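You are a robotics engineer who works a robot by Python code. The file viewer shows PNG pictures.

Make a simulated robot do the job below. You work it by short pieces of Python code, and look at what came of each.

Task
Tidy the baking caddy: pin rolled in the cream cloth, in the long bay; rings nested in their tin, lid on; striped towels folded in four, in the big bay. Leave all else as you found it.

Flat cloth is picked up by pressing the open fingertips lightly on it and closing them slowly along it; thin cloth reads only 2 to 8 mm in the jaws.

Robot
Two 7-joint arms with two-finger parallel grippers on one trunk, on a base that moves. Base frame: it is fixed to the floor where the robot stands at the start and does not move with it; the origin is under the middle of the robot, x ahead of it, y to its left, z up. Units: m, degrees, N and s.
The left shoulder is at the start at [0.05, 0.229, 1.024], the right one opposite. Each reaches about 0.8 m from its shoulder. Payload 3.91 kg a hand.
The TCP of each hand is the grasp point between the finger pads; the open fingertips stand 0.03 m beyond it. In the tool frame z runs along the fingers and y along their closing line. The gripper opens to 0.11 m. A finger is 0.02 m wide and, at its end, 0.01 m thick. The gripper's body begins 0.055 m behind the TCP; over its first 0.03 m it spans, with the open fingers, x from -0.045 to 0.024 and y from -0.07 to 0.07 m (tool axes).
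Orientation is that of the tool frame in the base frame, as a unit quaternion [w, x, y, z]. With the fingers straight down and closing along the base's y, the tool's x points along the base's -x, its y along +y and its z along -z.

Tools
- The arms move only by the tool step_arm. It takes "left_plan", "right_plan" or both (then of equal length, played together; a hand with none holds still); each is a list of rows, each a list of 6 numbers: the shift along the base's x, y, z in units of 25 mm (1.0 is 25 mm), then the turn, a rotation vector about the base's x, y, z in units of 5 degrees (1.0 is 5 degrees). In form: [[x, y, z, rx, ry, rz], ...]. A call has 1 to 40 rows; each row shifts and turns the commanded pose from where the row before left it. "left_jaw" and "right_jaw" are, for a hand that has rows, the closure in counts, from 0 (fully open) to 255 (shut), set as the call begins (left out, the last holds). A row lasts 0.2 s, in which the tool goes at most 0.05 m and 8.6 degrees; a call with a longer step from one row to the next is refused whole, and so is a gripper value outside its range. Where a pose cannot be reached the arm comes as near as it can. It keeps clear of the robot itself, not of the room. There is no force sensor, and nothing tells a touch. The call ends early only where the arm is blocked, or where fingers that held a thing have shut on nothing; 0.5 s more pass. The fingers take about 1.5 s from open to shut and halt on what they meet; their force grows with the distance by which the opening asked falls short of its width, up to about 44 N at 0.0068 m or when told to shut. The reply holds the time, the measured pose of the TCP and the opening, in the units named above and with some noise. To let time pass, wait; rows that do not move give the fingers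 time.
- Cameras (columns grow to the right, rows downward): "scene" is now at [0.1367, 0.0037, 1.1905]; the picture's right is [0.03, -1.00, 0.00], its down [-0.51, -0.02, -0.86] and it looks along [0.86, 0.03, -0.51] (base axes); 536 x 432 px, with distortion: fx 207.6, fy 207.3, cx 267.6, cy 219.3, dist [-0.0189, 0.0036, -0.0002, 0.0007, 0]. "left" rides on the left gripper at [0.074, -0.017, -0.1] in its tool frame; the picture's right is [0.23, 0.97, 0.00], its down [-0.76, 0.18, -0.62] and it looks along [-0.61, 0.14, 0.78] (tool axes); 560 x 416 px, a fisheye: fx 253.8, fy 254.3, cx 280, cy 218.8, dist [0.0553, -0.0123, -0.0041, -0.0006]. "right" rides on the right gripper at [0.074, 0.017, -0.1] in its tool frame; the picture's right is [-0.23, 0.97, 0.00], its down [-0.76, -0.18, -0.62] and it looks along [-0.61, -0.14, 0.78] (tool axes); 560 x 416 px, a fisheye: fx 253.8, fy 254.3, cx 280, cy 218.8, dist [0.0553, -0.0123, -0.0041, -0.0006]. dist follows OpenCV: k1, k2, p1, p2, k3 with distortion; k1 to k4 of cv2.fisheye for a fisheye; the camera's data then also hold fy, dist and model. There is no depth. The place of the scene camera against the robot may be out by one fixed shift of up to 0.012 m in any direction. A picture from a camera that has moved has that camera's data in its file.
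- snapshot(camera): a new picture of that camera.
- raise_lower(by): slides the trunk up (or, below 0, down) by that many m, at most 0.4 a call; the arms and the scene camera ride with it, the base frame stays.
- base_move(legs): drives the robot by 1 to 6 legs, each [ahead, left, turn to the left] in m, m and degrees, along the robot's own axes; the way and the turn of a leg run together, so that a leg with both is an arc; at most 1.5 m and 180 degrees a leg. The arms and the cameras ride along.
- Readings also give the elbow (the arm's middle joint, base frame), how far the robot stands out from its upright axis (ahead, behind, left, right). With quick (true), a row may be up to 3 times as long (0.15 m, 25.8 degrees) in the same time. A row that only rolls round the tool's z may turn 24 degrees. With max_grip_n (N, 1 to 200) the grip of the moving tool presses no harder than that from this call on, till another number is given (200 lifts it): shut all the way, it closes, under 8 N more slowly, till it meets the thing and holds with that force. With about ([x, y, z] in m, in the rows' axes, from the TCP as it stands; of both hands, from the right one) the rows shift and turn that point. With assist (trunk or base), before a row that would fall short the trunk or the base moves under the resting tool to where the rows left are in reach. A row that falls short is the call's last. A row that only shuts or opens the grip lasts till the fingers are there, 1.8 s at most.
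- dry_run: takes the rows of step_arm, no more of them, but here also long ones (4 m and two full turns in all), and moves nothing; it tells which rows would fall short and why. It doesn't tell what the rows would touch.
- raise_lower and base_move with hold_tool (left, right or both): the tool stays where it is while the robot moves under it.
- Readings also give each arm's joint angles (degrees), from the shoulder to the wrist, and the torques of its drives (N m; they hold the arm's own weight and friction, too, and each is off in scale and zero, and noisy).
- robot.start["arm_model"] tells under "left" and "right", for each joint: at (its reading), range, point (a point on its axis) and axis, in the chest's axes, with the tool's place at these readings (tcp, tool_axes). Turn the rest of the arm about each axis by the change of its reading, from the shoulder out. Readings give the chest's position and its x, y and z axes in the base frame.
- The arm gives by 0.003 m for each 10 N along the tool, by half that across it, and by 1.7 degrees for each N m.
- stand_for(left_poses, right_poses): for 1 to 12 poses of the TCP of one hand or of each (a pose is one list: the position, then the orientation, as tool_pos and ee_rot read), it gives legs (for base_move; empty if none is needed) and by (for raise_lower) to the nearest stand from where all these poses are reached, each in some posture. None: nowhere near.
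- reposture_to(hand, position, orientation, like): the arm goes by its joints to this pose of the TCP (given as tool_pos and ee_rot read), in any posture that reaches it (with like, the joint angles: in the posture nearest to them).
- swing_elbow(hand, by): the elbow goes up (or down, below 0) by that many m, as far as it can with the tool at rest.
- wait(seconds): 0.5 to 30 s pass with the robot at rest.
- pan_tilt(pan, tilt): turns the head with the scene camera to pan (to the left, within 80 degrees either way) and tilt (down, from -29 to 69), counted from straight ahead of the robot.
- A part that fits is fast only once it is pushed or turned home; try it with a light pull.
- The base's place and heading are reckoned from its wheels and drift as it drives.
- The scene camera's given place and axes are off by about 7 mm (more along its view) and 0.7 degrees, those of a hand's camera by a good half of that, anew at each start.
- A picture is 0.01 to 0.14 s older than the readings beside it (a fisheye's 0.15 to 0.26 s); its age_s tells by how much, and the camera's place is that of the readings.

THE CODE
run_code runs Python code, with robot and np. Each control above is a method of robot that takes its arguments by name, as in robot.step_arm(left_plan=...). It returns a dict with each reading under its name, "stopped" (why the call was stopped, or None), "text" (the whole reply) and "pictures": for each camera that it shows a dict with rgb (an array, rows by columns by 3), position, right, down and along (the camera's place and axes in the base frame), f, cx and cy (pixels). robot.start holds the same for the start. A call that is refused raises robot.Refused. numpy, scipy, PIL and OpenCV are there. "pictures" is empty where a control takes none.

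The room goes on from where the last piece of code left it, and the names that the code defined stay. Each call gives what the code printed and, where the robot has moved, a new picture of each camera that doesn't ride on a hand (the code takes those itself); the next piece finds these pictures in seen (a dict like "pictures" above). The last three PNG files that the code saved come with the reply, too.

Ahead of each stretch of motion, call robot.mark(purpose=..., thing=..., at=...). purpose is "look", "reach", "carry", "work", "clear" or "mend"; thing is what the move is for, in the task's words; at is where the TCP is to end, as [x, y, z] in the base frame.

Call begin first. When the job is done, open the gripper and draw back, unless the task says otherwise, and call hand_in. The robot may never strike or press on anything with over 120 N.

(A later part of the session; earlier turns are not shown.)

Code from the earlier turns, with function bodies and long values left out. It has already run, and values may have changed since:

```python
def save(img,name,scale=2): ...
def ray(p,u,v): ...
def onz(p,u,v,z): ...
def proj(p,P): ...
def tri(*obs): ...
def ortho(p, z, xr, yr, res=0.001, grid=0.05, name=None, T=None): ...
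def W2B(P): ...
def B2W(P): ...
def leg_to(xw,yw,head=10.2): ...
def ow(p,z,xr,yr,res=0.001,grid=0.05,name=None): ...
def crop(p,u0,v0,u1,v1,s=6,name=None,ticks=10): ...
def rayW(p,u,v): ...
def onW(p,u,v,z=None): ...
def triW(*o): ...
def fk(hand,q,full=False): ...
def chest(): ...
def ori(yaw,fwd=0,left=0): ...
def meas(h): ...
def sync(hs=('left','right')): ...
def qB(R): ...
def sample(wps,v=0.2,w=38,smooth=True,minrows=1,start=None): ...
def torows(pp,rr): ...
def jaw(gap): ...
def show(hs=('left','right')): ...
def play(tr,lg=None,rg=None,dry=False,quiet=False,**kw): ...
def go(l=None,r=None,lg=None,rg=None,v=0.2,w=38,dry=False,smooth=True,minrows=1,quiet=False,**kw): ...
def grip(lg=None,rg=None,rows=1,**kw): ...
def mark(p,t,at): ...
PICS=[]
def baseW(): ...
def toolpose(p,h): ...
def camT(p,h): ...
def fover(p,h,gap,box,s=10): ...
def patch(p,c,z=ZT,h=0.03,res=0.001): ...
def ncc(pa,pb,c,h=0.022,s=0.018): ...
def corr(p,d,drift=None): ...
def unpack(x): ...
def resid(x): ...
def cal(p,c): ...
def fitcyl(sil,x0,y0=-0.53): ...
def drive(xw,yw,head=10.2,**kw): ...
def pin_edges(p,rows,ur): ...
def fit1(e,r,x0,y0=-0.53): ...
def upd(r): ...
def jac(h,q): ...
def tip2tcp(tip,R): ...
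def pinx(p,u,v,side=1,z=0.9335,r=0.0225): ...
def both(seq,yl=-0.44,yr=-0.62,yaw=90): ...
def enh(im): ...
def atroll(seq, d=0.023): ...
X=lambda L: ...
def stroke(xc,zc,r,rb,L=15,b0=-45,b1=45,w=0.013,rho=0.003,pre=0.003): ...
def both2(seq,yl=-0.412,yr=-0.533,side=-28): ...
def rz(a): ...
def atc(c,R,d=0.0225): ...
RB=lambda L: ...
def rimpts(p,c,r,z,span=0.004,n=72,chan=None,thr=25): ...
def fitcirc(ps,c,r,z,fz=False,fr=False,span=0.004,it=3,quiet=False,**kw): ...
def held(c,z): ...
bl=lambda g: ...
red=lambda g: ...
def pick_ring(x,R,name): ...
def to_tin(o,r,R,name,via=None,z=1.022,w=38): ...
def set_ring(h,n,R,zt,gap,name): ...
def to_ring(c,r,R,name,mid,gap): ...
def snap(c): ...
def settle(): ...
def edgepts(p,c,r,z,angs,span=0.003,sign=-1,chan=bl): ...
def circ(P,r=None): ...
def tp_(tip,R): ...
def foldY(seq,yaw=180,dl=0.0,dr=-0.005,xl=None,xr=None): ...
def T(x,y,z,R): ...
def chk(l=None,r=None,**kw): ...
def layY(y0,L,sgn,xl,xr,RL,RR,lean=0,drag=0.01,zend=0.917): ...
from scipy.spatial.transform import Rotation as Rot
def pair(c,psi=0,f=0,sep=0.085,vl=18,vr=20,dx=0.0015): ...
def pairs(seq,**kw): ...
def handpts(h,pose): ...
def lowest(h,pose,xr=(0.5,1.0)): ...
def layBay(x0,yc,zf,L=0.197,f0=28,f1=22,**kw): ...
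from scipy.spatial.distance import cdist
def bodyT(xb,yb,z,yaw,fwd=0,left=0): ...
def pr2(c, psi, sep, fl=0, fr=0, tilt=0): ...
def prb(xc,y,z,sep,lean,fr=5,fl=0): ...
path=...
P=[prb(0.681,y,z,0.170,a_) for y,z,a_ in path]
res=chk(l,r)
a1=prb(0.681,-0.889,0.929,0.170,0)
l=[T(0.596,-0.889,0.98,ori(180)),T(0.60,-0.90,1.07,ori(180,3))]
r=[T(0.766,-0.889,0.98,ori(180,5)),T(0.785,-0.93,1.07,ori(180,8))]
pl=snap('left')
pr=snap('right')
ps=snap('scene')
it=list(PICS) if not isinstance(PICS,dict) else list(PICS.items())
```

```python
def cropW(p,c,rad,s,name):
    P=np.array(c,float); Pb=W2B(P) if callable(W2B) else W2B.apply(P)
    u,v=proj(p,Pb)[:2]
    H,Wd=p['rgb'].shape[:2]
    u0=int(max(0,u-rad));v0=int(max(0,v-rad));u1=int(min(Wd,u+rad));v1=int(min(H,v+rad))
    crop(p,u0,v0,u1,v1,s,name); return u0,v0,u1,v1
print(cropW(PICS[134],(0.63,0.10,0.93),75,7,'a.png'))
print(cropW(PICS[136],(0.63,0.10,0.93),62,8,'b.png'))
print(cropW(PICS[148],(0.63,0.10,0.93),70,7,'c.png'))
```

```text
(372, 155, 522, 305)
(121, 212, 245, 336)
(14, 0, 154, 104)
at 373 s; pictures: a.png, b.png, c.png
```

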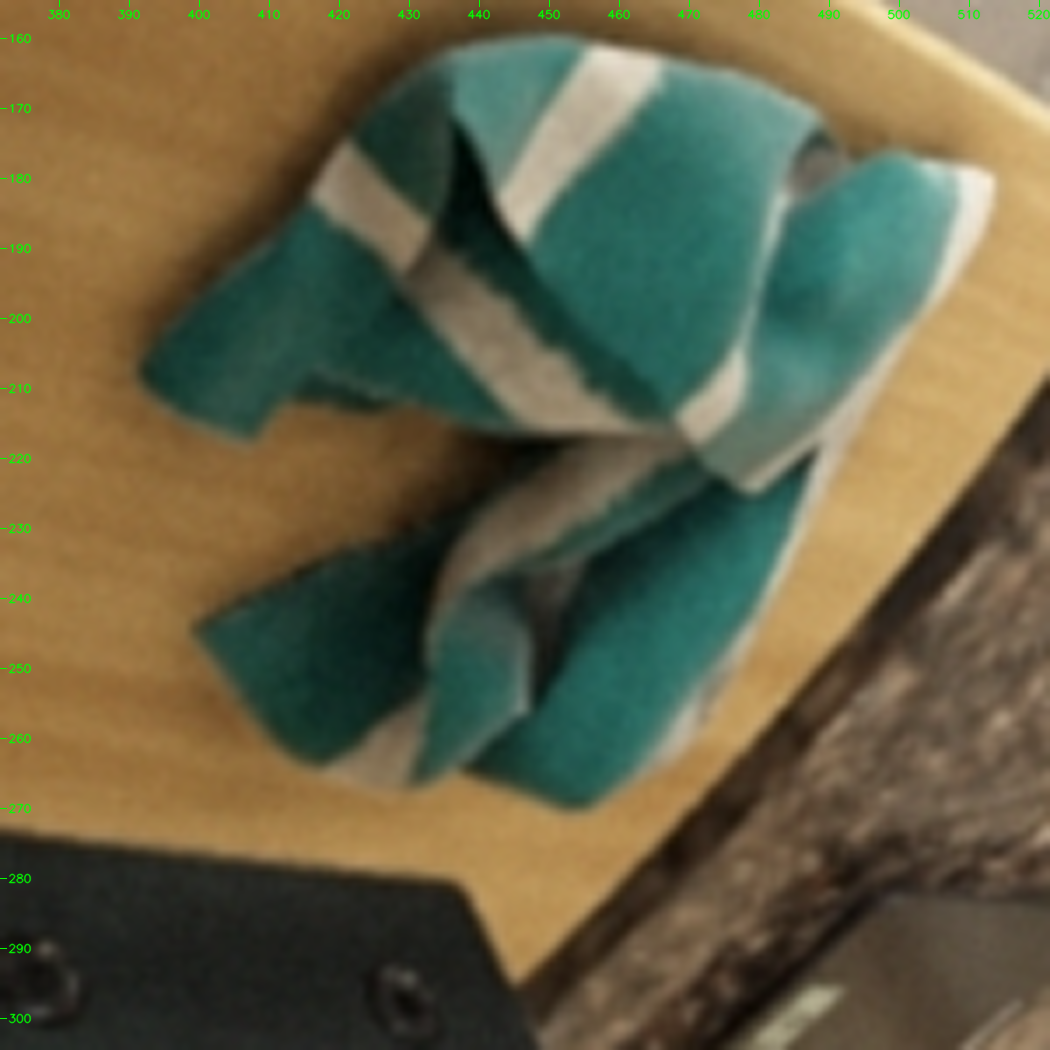

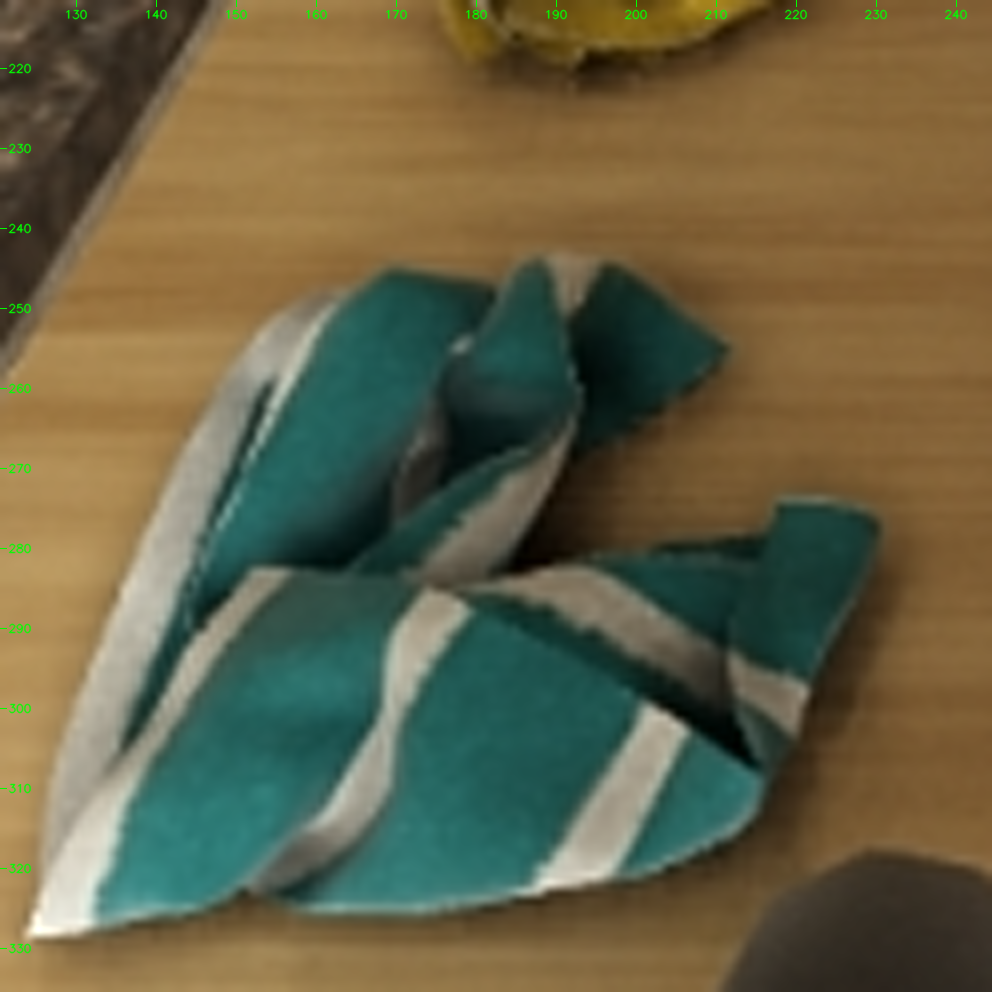

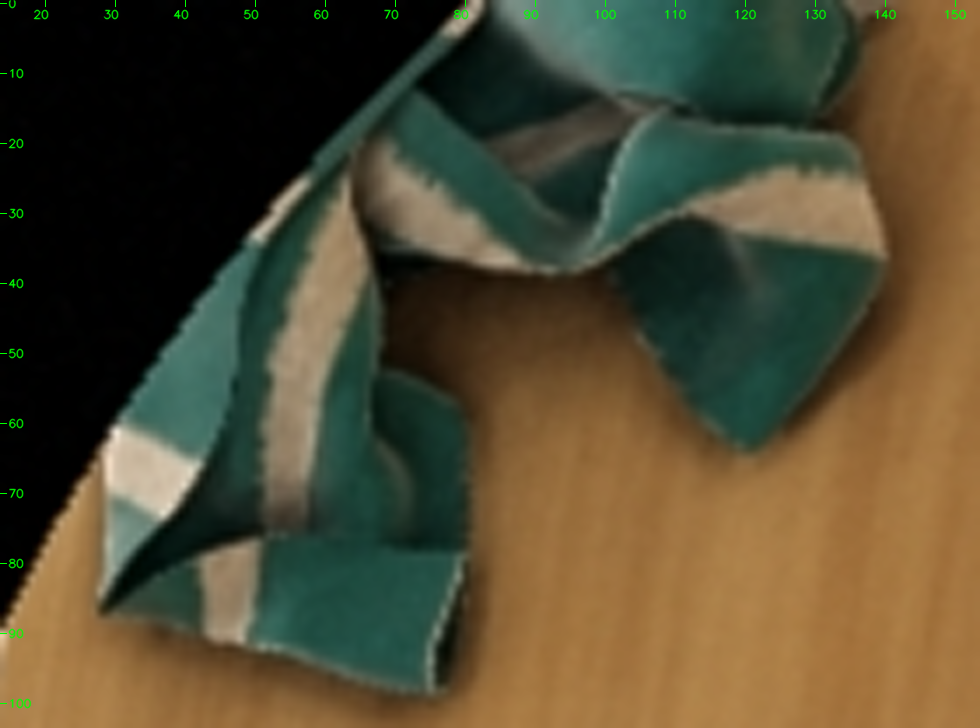

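```python
print(cropW(PICS[130],(0.61,0.10,0.93),120,5,'a.png'))
print(cropW(PICS[116],(0.63,0.10,0.93),120,5,'b.png'))
print(cropW(PICS[123],(0.63,0.10,0.93),90,6,'c.png'))
```

```text
(303, 88, 543, 328)
(109, 57, 349, 297)
(374, 103, 554, 283)
at 373 s; pictures: a.png, b.png, c.png
```

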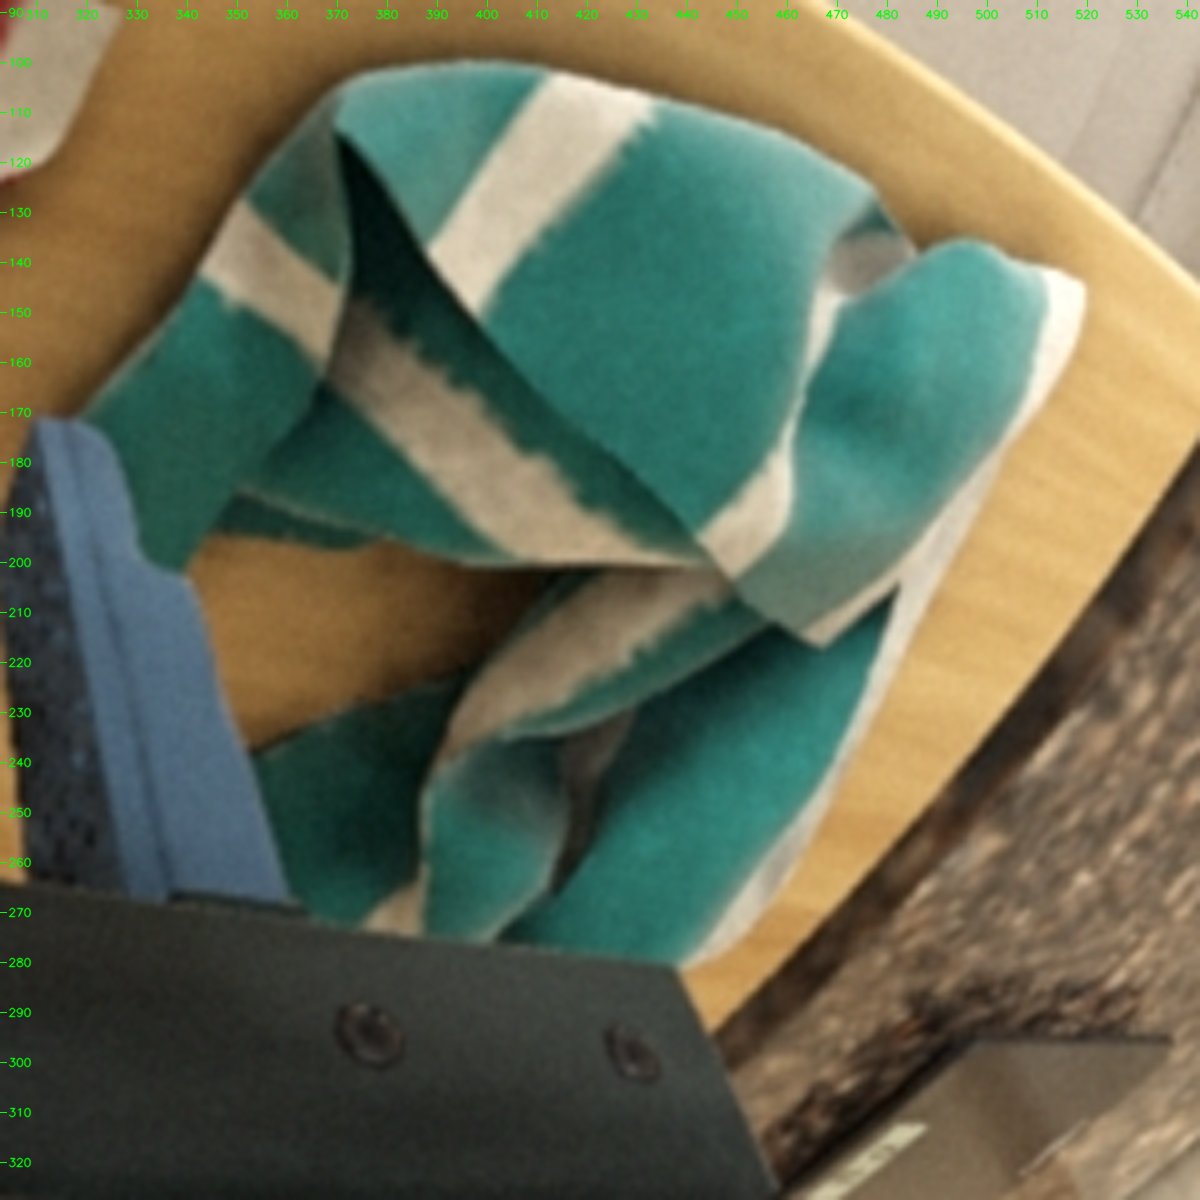

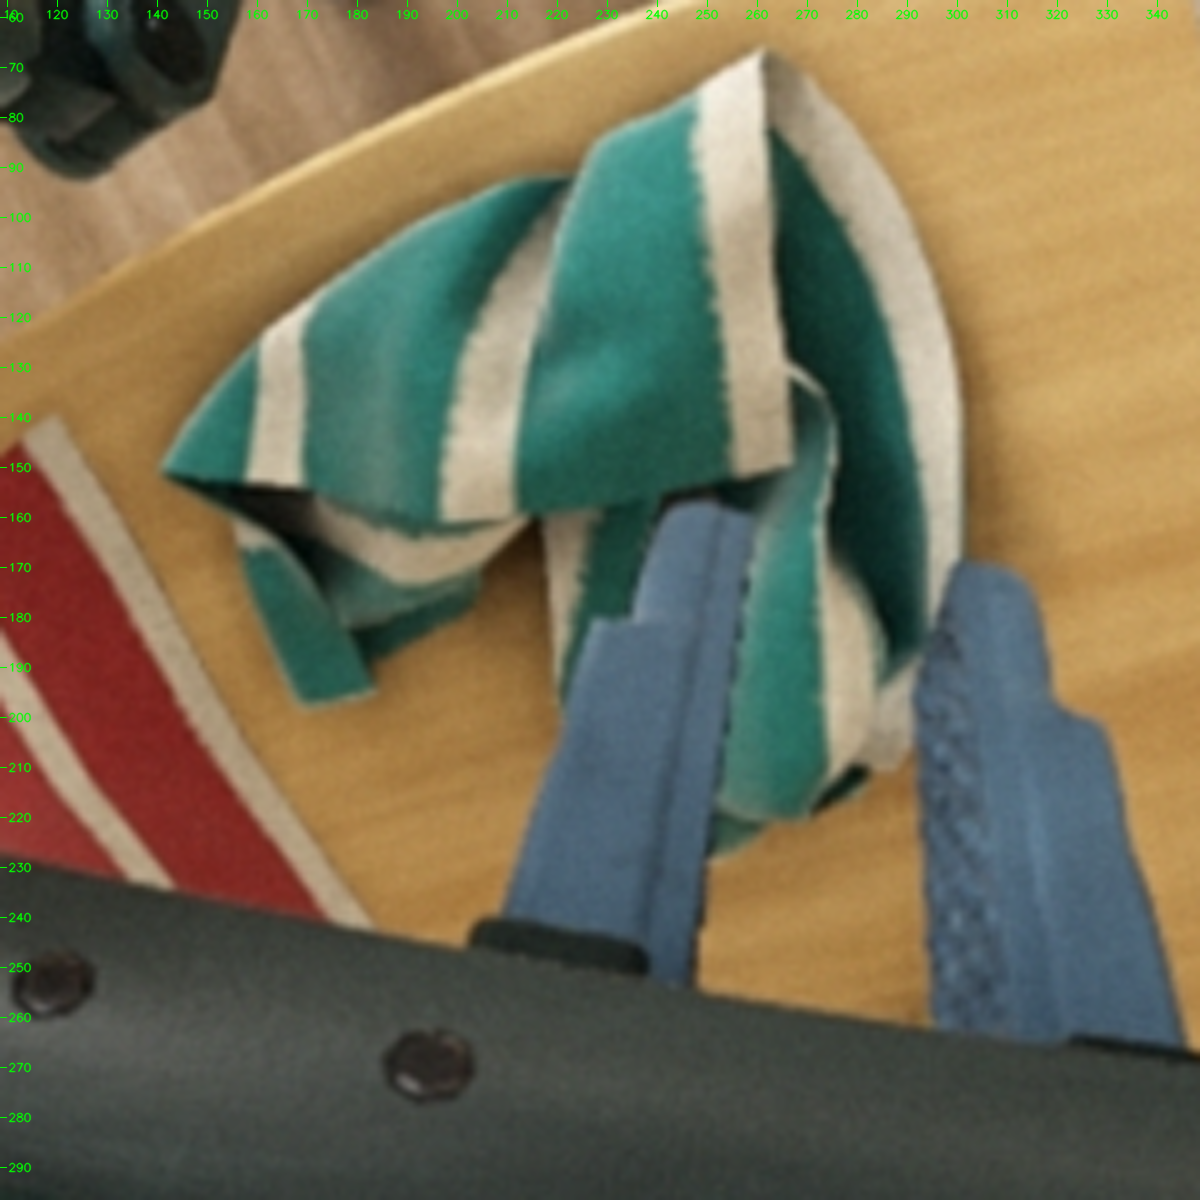

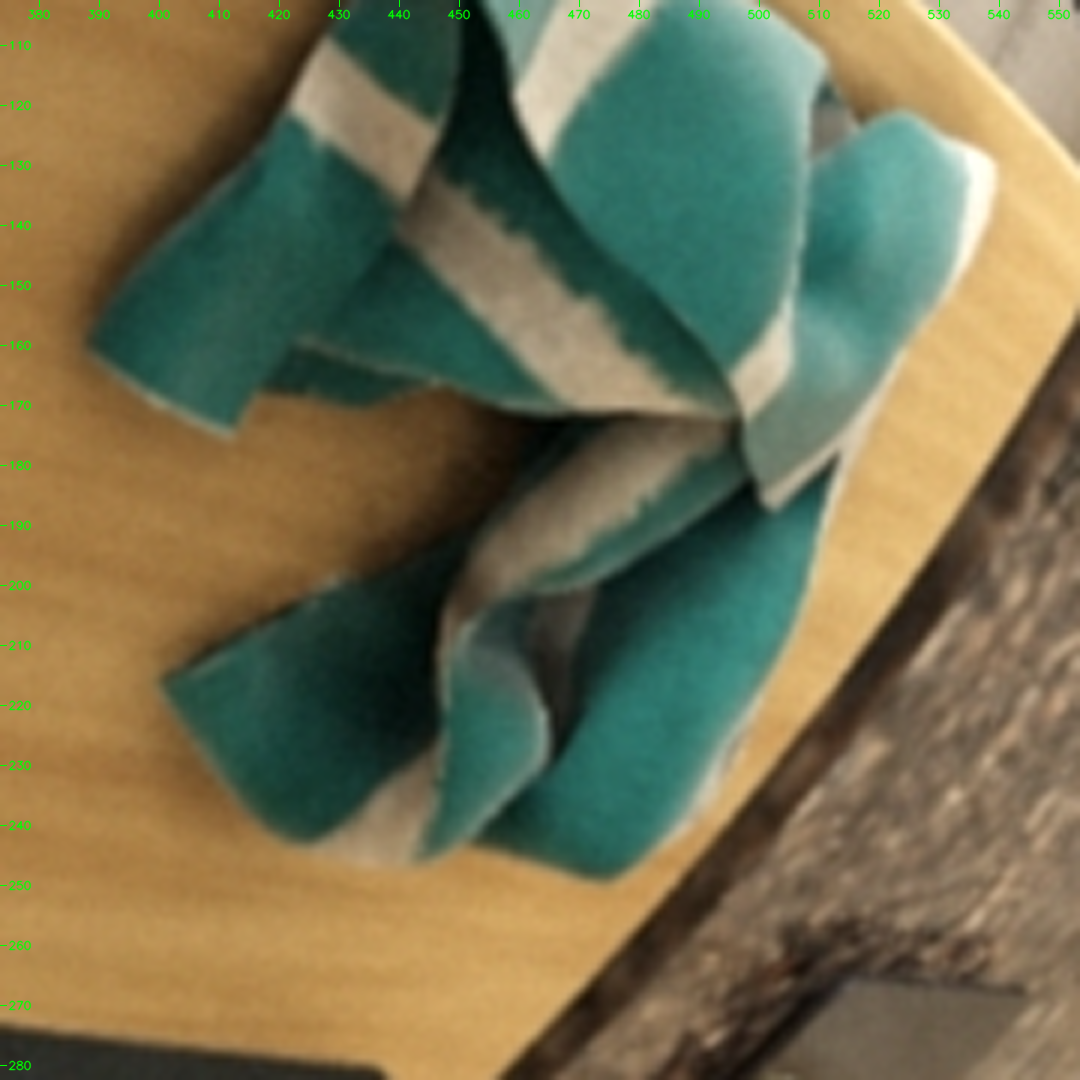

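```python
A,B,C,D,E,F=PICS[134],PICS[136],PICS[148],PICS[130],PICS[116],PICS[123]
print('W1',triW((A,479,224.5),(D,467,217),(E,267,149.5),(F,502,187.5),(B,151.5,282.5)))
print('W1 stripe inner',triW((E,255,152),(B,156,282.5)))
print('stripe3 at edge',triW((A,469,216),(D,446,200),(E,205,161),(F,496.5,169),(B,176.5,286)))
print('near bulb',triW((A,513,180),(D,519,145),(E,261,66),(F,539,131),(B,124,328)))
print('P1',triW((A,407,217.5),(E,184,195),(F,412,175.5),(B,217.5,274),(C,80,78)))
print('P1 tube right',triW((A,391.5,207.5),(E,169,198),(F,388,160),(B,230,277),(C,75,98)))
print('apex',triW((A,436,169),(D,369,112),(E,141,150.5),(B,216,309),(C,28,87)))
print('P2?',triW((A,399,244.5),(F,400,216.5),(B,212,255),(C,121,64)))
print('curl',onW(E,268,130,0.95))
save(np.hstack([PICS[116]['rgb'],PICS[147]['rgb']]),'a.png',1.5)
save(robot.start['pictures']['scene']['rgb'],'b.png',2)
```

```text
W1 (array([0.6055, 0.1624, 0.9311]), [0.0029, 0.0005, 0.0031, 0.002, 0.0035])
W1 stripe inner (array([0.6017, 0.1488, 0.9434]), [0.0003, 0.0003])
stripe3 at edge (array([0.5837, 0.0931, 0.9559]), [0.0028, 0.0006, 0.0031, 0.0023, 0.0029])
near bulb (array([0.5127, 0.1882, 0.9187]), [0.0027, 0.0011, 0.001, 0.0003, 0.0029])
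P1 (array([0.6348, 0.0229, 0.9199]), [0.0042, 0.0041, 0.0024, 0.0016, 0.0058])
P1 tube right (array([ 0.63  , -0.0074,  0.9133]), [0.0055, 0.0064, 0.0047, 0.0023, 0.0055])
apex (array([0.5454, 0.0097, 0.9333]), [0.0048, 0.0028, 0.0033, 0.0024, 0.006])
P2? (array([0.6984, 0.053 , 0.905 ]), [0.0021, 0.0024, 0.0038, 0.0047])
curl [0.57936221 0.17368545 0.95      ]
Traceback (most recent call last):
  File "code132", line 11, in <module>
    save(np.hstack([PICS[116]['rgb'],PICS[147]['rgb']]),'a.png',1.5)
    ~~~~^^^^^^^^^^^^^^^^^^^^^^^^^^^^^^^^^^^^^^^^^^^^^^^^^^^^^^^^^^^^
  File "code1", line 10, in save
    im=Image.fromarray(img); im=im.resize((im.width*scale,im.height*scale),Image.LANCZOS); im.save(name)
                                ~~~~~~~~~^^^^^^^^^^^^^^^^^^^^^^^^^^^^^^^^^^^^^^^^^^^^^^^^
TypeError: 'float' object cannot be interpreted as an integer
at 373 s; pictures: none, as the robot has not moved
```

```python
save(PICS[116]['rgb'],'a.png',2)
save(robot.start['pictures']['scene']['rgb'],'b.png',2)
for i,p_ in enumerate(PICS[:116]):
    P_=B2W(np.array(p_['position'])) if callable(B2W) else B2W.apply(p_['position'])
    if P_[1]>-0.35: print(i,p_['cam'],P_.round(2),end=' | ')
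```

```text
50 left [ 0.68 -0.2   1.2 ] | 53 left [ 0.68 -0.29  1.04] | 55 left [ 0.82 -0.29  1.04] | 58 left [ 0.82 -0.29  1.04] | 60 left [ 0.53 -0.26  1.22] |
at 373 s; pictures: a.png, b.png
```

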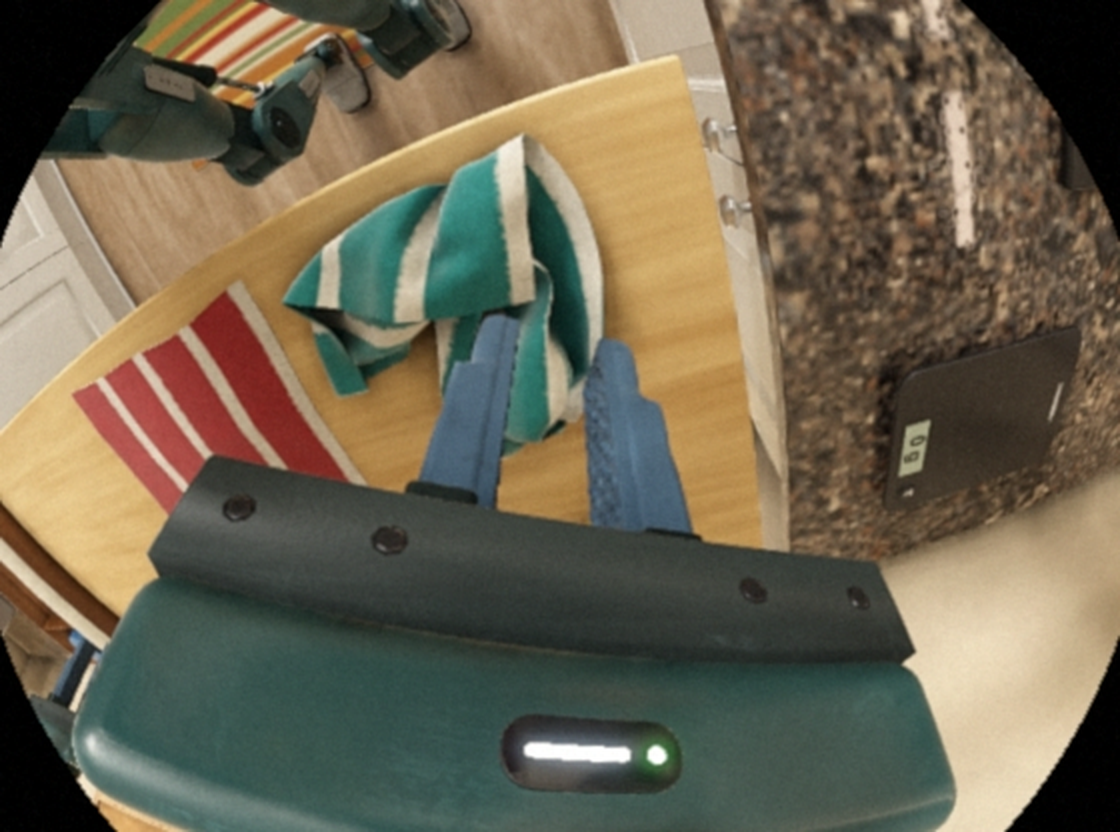

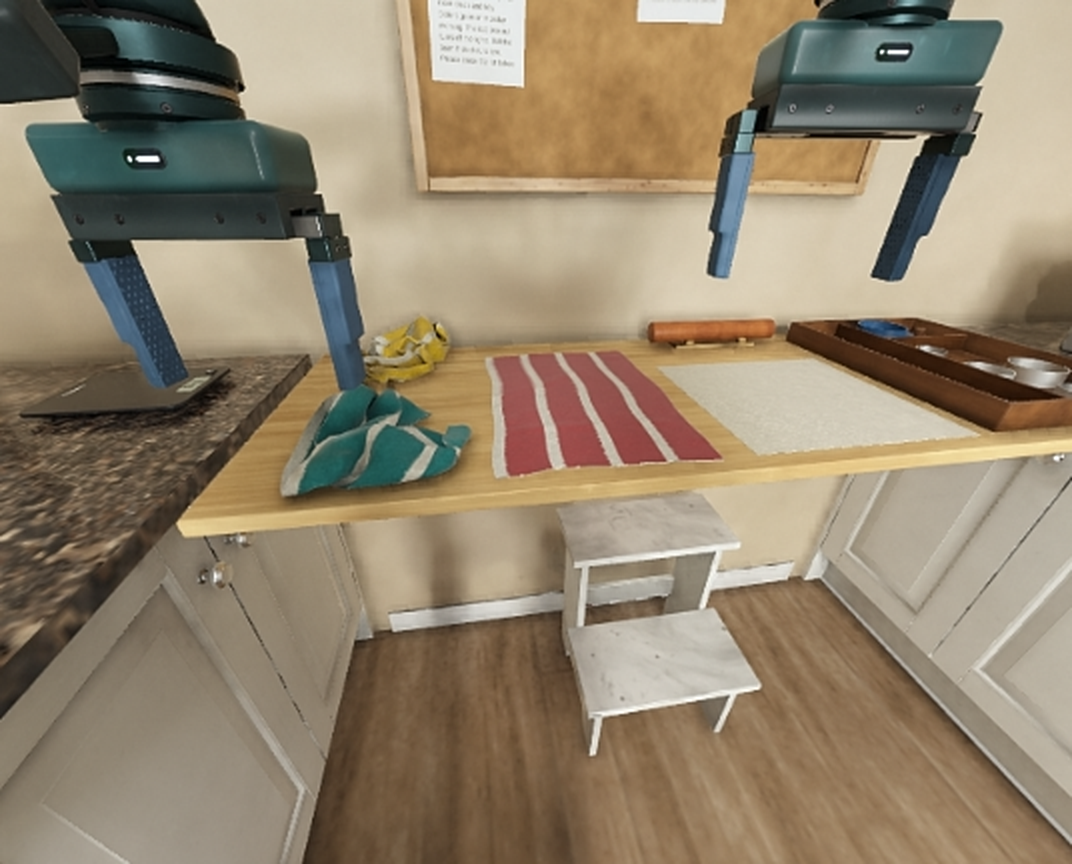

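```python
bx,by=0.22,-0.19
l=[bodyT(0.42,0.0,1.10,130),bodyT(0.47,0.22,1.11,80),bodyT(0.72-bx,0.17-by,1.09,50)]
r=[bodyT(0.55,-0.10,1.09,120,5),bodyT(0.47,0.03,1.08,55,3),bodyT(0.625-bx,-0.01-by,1.05,0)]
def clearance(l,r,n=4):
    from scipy.spatial.transform import Slerp
    L=[cmdpose('left')]+list(l); R_=[cmdpose('right')]+list(r); m=9
    for i in range(len(l)):
        for t_ in np.linspace(0,1,n+1)[1:]:
            ps_=[]
            for S in (L,R_):
                Rr_=Slerp([0,1],Rot.concatenate([S[i][1],S[i+1][1]]))(t_); ps_.append((S[i][0]*(1-t_)+S[i+1][0]*t_,Rr_))
            m=min(m,cdist(handpts('left',ps_[0]),handpts('right',ps_[1])).min())
    return round(m,3)
def cmdpose(h):
    m_=meas(h); return (np.array(m_[0]),m_[1])
print(cmdpose('left'))
print(clearance(l,r)); res=chk(l,r); print(res)
```

```text
(array([ 0.59809751, -0.90044493,  1.0999    ]), Rotation.from_matrix(array([[-0.9985523 , -0.00207923,  0.05374919],
                            [-0.0023372 ,  0.99998605, -0.00473713],
                            [-0.05373859, -0.0048559 , -0.99854323]])))
0.02
27 rows; every row is in reach
OK
at 373 s; pictures: scene
```

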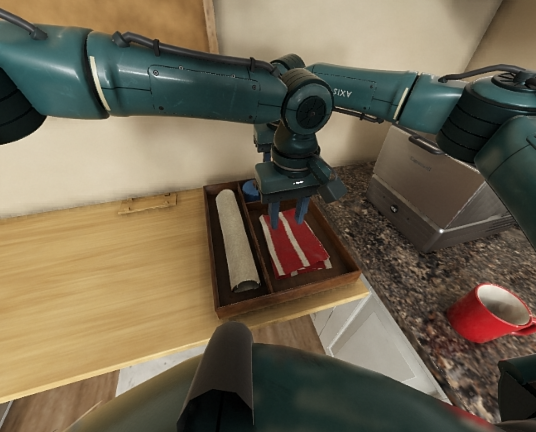

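```python
l=[bodyT(0.41,0.05,1.10,135),bodyT(0.47,0.26,1.11,85),bodyT(0.72-bx,0.18-by,1.09,50)]
r=[bodyT(0.56,-0.10,1.09,120,5),bodyT(0.47,0.02,1.08,55,3),bodyT(0.625-bx,-0.02-by,1.05,0)]
print(clearance(l,r)); res=chk(l,r); print(res)
if res=='OK':
    mark('reach','teal striped towel',np.array([0.625,-0.02,1.08]))
    go(l=l,r=r,lg=0.036,rg=0.05,v=0.2,w=42,quiet=True)
    drive(bx,by,head=10.2)
    show(); settle()
    pl=snap('left'); pr=snap('right'); ps=snap('scene')
    save(pl['rgb'],'l.png',2); save(pr['rgb'],'r.png',2)
```

```text
0.036
27 rows; every row is in reach
OK
base (array([ 0.2208, -0.2011]), 9.4) None [0.2555, -0.1593, 1.2253]
left pos [0.7295 0.1618 1.1197] err mm [0. 0. 0.] rot err 0.0 gap 0.0356 q [103.5, 58.1, -94.3, 83.6, 96.5, -98.2, -104.2] tq [13.05, -2.54, 5.83, -0.19, 0.02, -0.09, -0.04] elb [0.46 0.28 1.27]
right pos [ 0.631  -0.0371  1.0806] err mm [0. 0. 0.] rot err 0.0 gap 0.0502 q [105.3, -17.0, -100.2, 64.8, -70.4, 83.2, 79.3] tq [13.34, 2.62, 4.77, -1.83, 0.01, -0.05, 0.04] elb [ 0.55 -0.33  1.3 ]
at 385 s; pictures: scene, l.png, r.png
```

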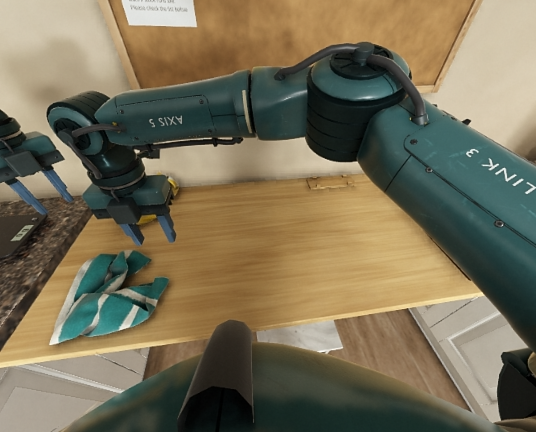

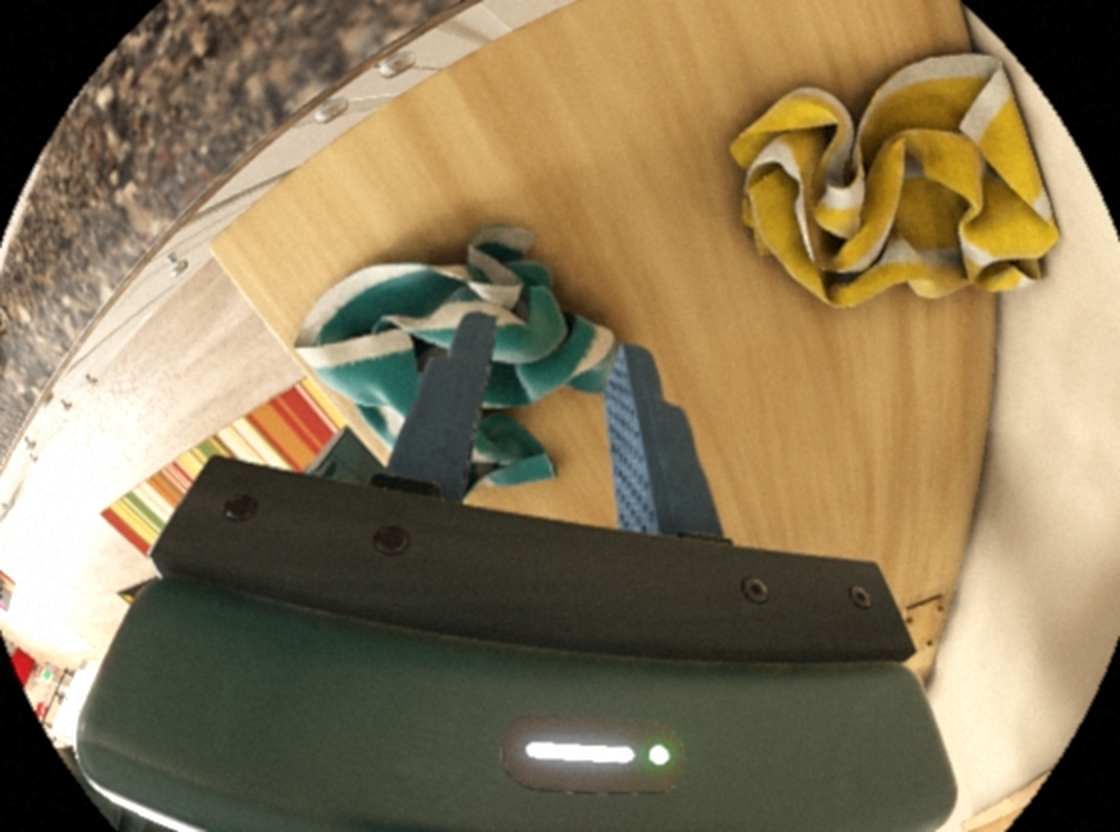

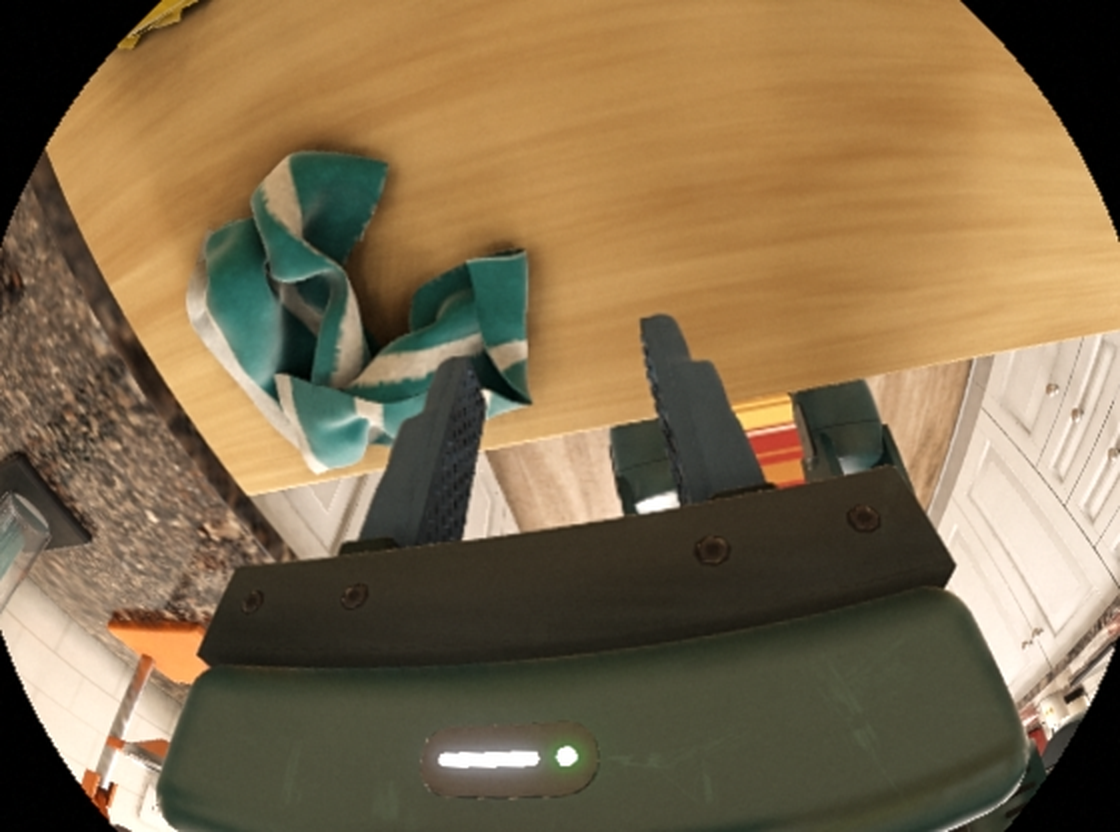

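```python
crop(pr,85,60,285,245,5,'a.png'); crop(pl,140,100,330,255,6,'b.png'); ow(pr,0.915,(0.49,0.78),(-0.08,0.25),res=0.0003,grid=0.02,name='c.png')
YV=[pl]
```

```text
at 385 s; pictures: a.png, b.png, c.png
```

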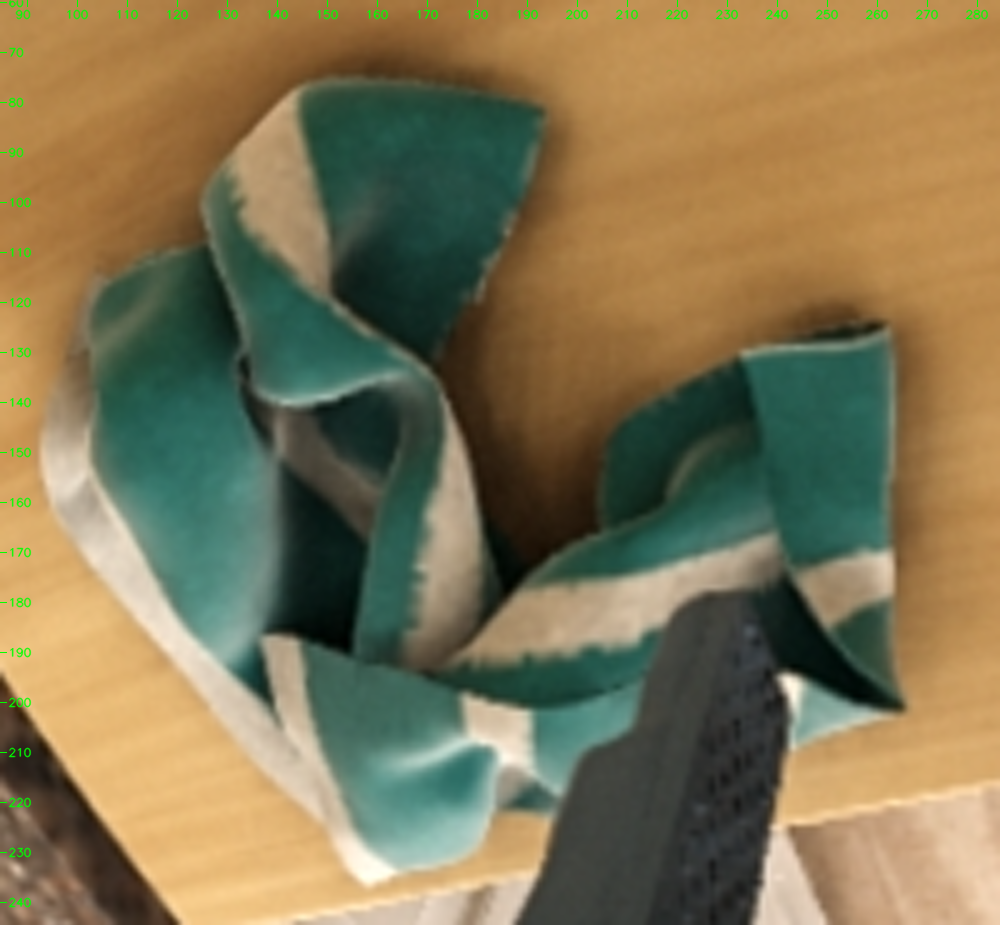

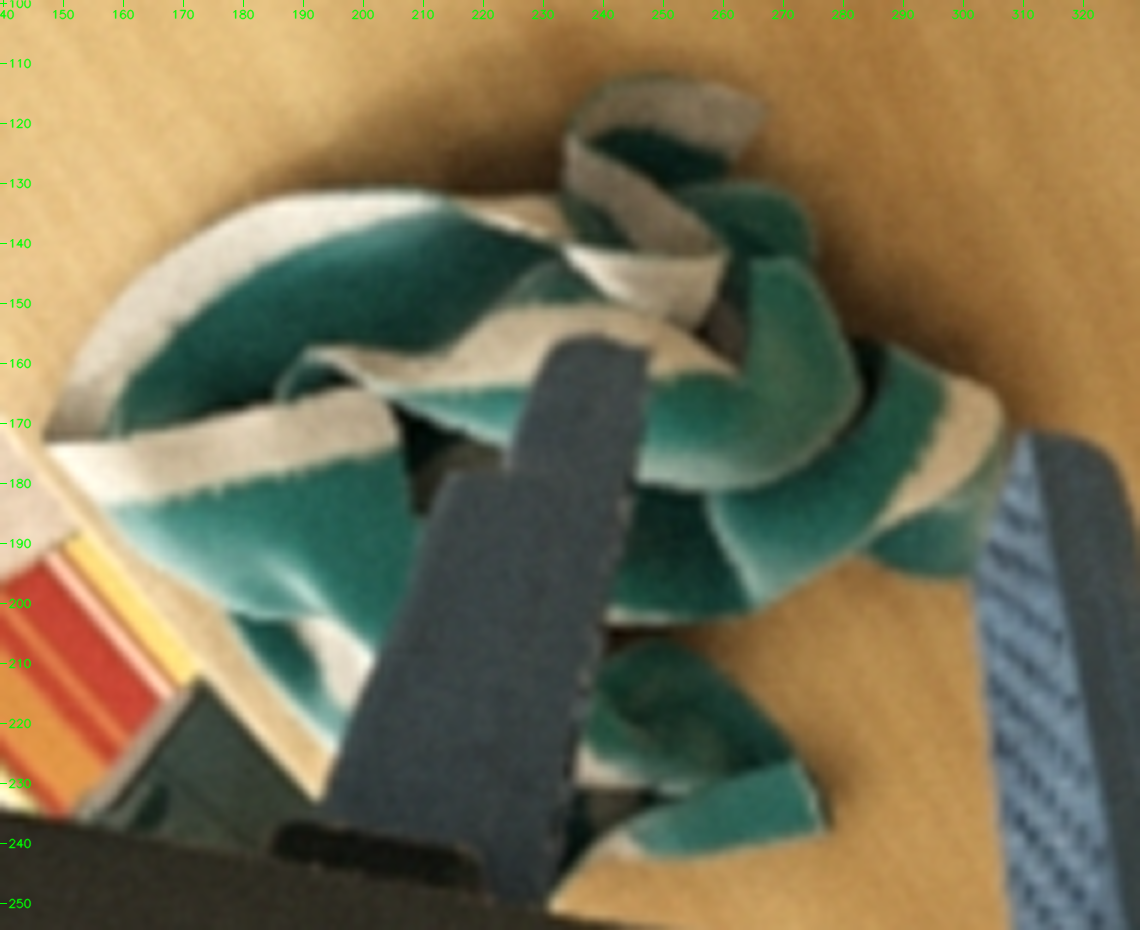

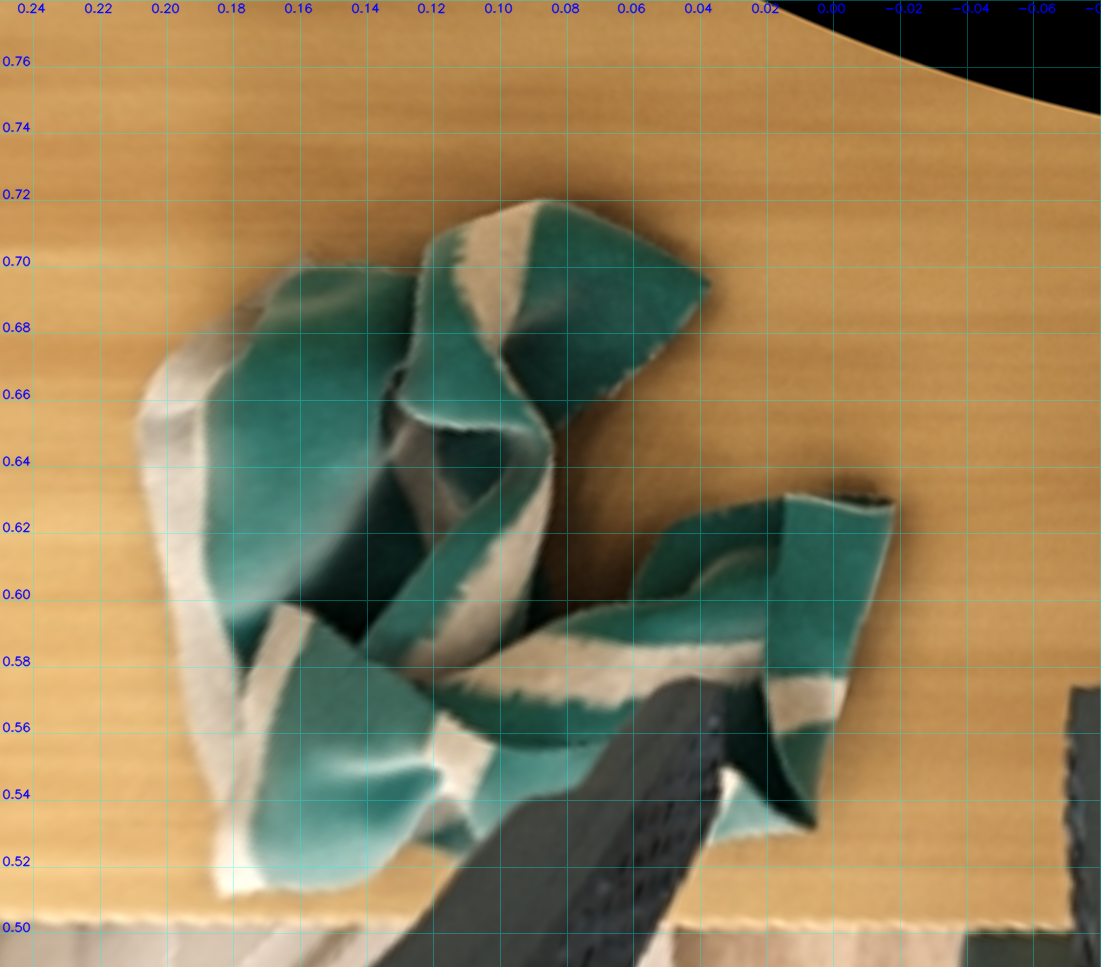

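```python
R0=ori(4,0)
r=[T(0.623,-0.004,0.95,R0),T(0.623,-0.004,0.9135,R0)]
res=chk(None,r); print(res,clearance([cmdpose('left')]*2,r))
if res=='OK':
    go(r=r,rg=0.046,v=0.12)
    go(r=[T(0.623,0.002,0.9135,R0)],rg=0,max_grip_n=7.5,v=0.005,smooth=False)
    grip(rg=0,max_grip_n=25)
    pr=snap('right'); save(pr['rgb'],'r.png',2)
```

```text
6 rows; right hand would fall short: row 6 (row 6: joint 2 at its end (1 is at the shoulder); short by 0.009 m and 0.0 degrees; the last pose is in reach with the trunk moved by -0.05 m; with assist the robot looks for a place from which the rows are in reach)
right hand would fall short: row 6 (row 6: joint 2 at its end (1 is at the shoulder); short by 0.009 m and 0.0 degrees; the last pose is in reach with the trunk moved by -0.05 m; with assist the robot looks for a place from which the rows are in reach) 0.101
at 385 s; pictures: scene
```

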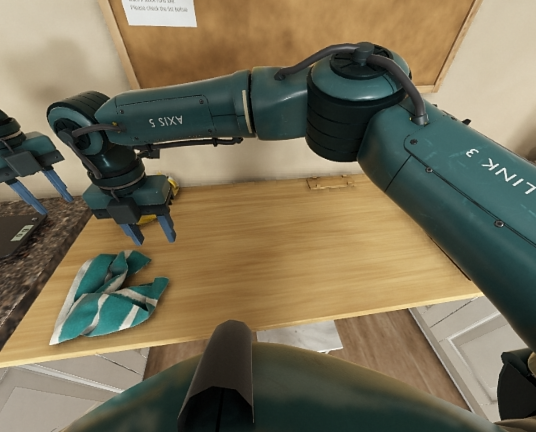

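```python
R0=ori(4,0,7)
r=[T(0.623,-0.006,0.95,R0),T(0.623,-0.004,0.915,R0)]
res=chk(None,r+[T(0.623,0.002,0.9128,R0)]); print(res)
if res=='OK':
    go(r=r,rg=0.046,v=0.12)
    go(r=[T(0.623,0.002,0.9128,R0)],rg=0,max_grip_n=7.5,v=0.005,smooth=False)
    pr=snap('right'); save(pr['rgb'],'r.png',2)
```

```text
6 rows; every row is in reach
OK
right pos [ 0.6235 -0.0082  0.9443] err mm [ 0.5 -0.6 -0.5] rot err 0.2 gap 0.0462 q [89.9, -20.1, -109.3, 62.6, -79.8, 66.0, 76.2] tq [12.88, -0.64, 4.65, -1.01, 0.02, -0.24, 0.05] elb [ 0.56 -0.31  1.22]
right pos [ 0.6228 -0.0025  0.9432] err mm [-0.2 -0.9  0.6] rot err 0.2 gap 0.0034 q [89.4, -21.2, -109.3, 61.0, -79.8, 66.2, 75.9] tq [12.08, -1.29, 3.97, -1.34, 0.06, -0.22, 0.01] elb [ 0.55 -0.31  1.22]
at 391 s; pictures: scene, r.png
```

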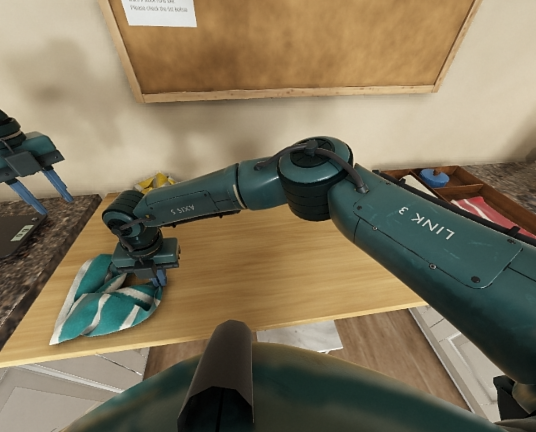

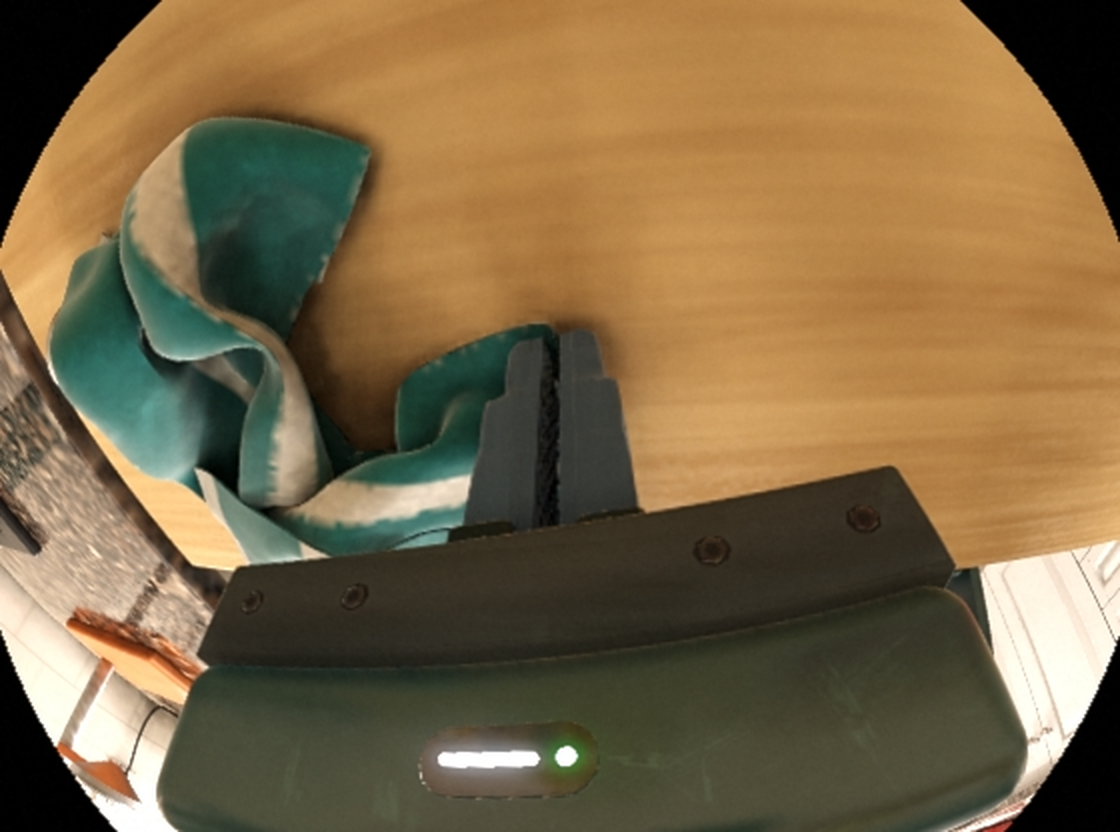

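```python
r=[T(0.61,-0.03,0.965,ori(45,0,6)),T(0.595,-0.07,0.99,ori(110,0,6)),T(0.585,-0.085,0.995,ori(180,0,8))]
l=[T(0.725,0.16,1.07,ori(50)),T(0.705,0.12,1.03,ori(50)),T(0.685,0.062,0.97,ori(46))]
res=chk(l,r); print(res,clearance(l,r))
if res=='OK':
    mark('reach','teal striped towel',l[-1][0])
    go(l=l,r=r,rg=0,max_grip_n=25,v=0.15,w=42)
    settle()
    pl=snap('left'); pr=snap('right'); ps=snap('scene')
    save(pl['rgb'],'l.png',2); save(pr['rgb'],'r.png',2); crop(ps,30,200,250,360,4,'c.png')
```

```text
26 rows; every row is in reach
OK 0.058
left pos [0.6856 0.0618 0.9998] err mm [ 0.6 -0.2 -0.2] rot err 0.2 gap 0.0356 q [91.7, 55.7, -98.8, 102.6, 89.3, -82.7, -86.2] tq [12.13, -0.46, 5.9, 0.53, -0.02, -0.05, 0.03] elb [0.47 0.27 1.23]
right pos [ 0.5852 -0.0889  1.0249] err mm [0.2 0.2 0.2] rot err 0.2 gap 0.0028 q [95.2, -0.5, -97.3, 93.7, -85.8, 74.4, -87.3] tq [12.8, 0.28, 5.43, -0.5, -0.02, -0.15, 0.09] elb [ 0.58 -0.41  1.25]
at 397 s; pictures: scene, l.png, r.png, c.png
```

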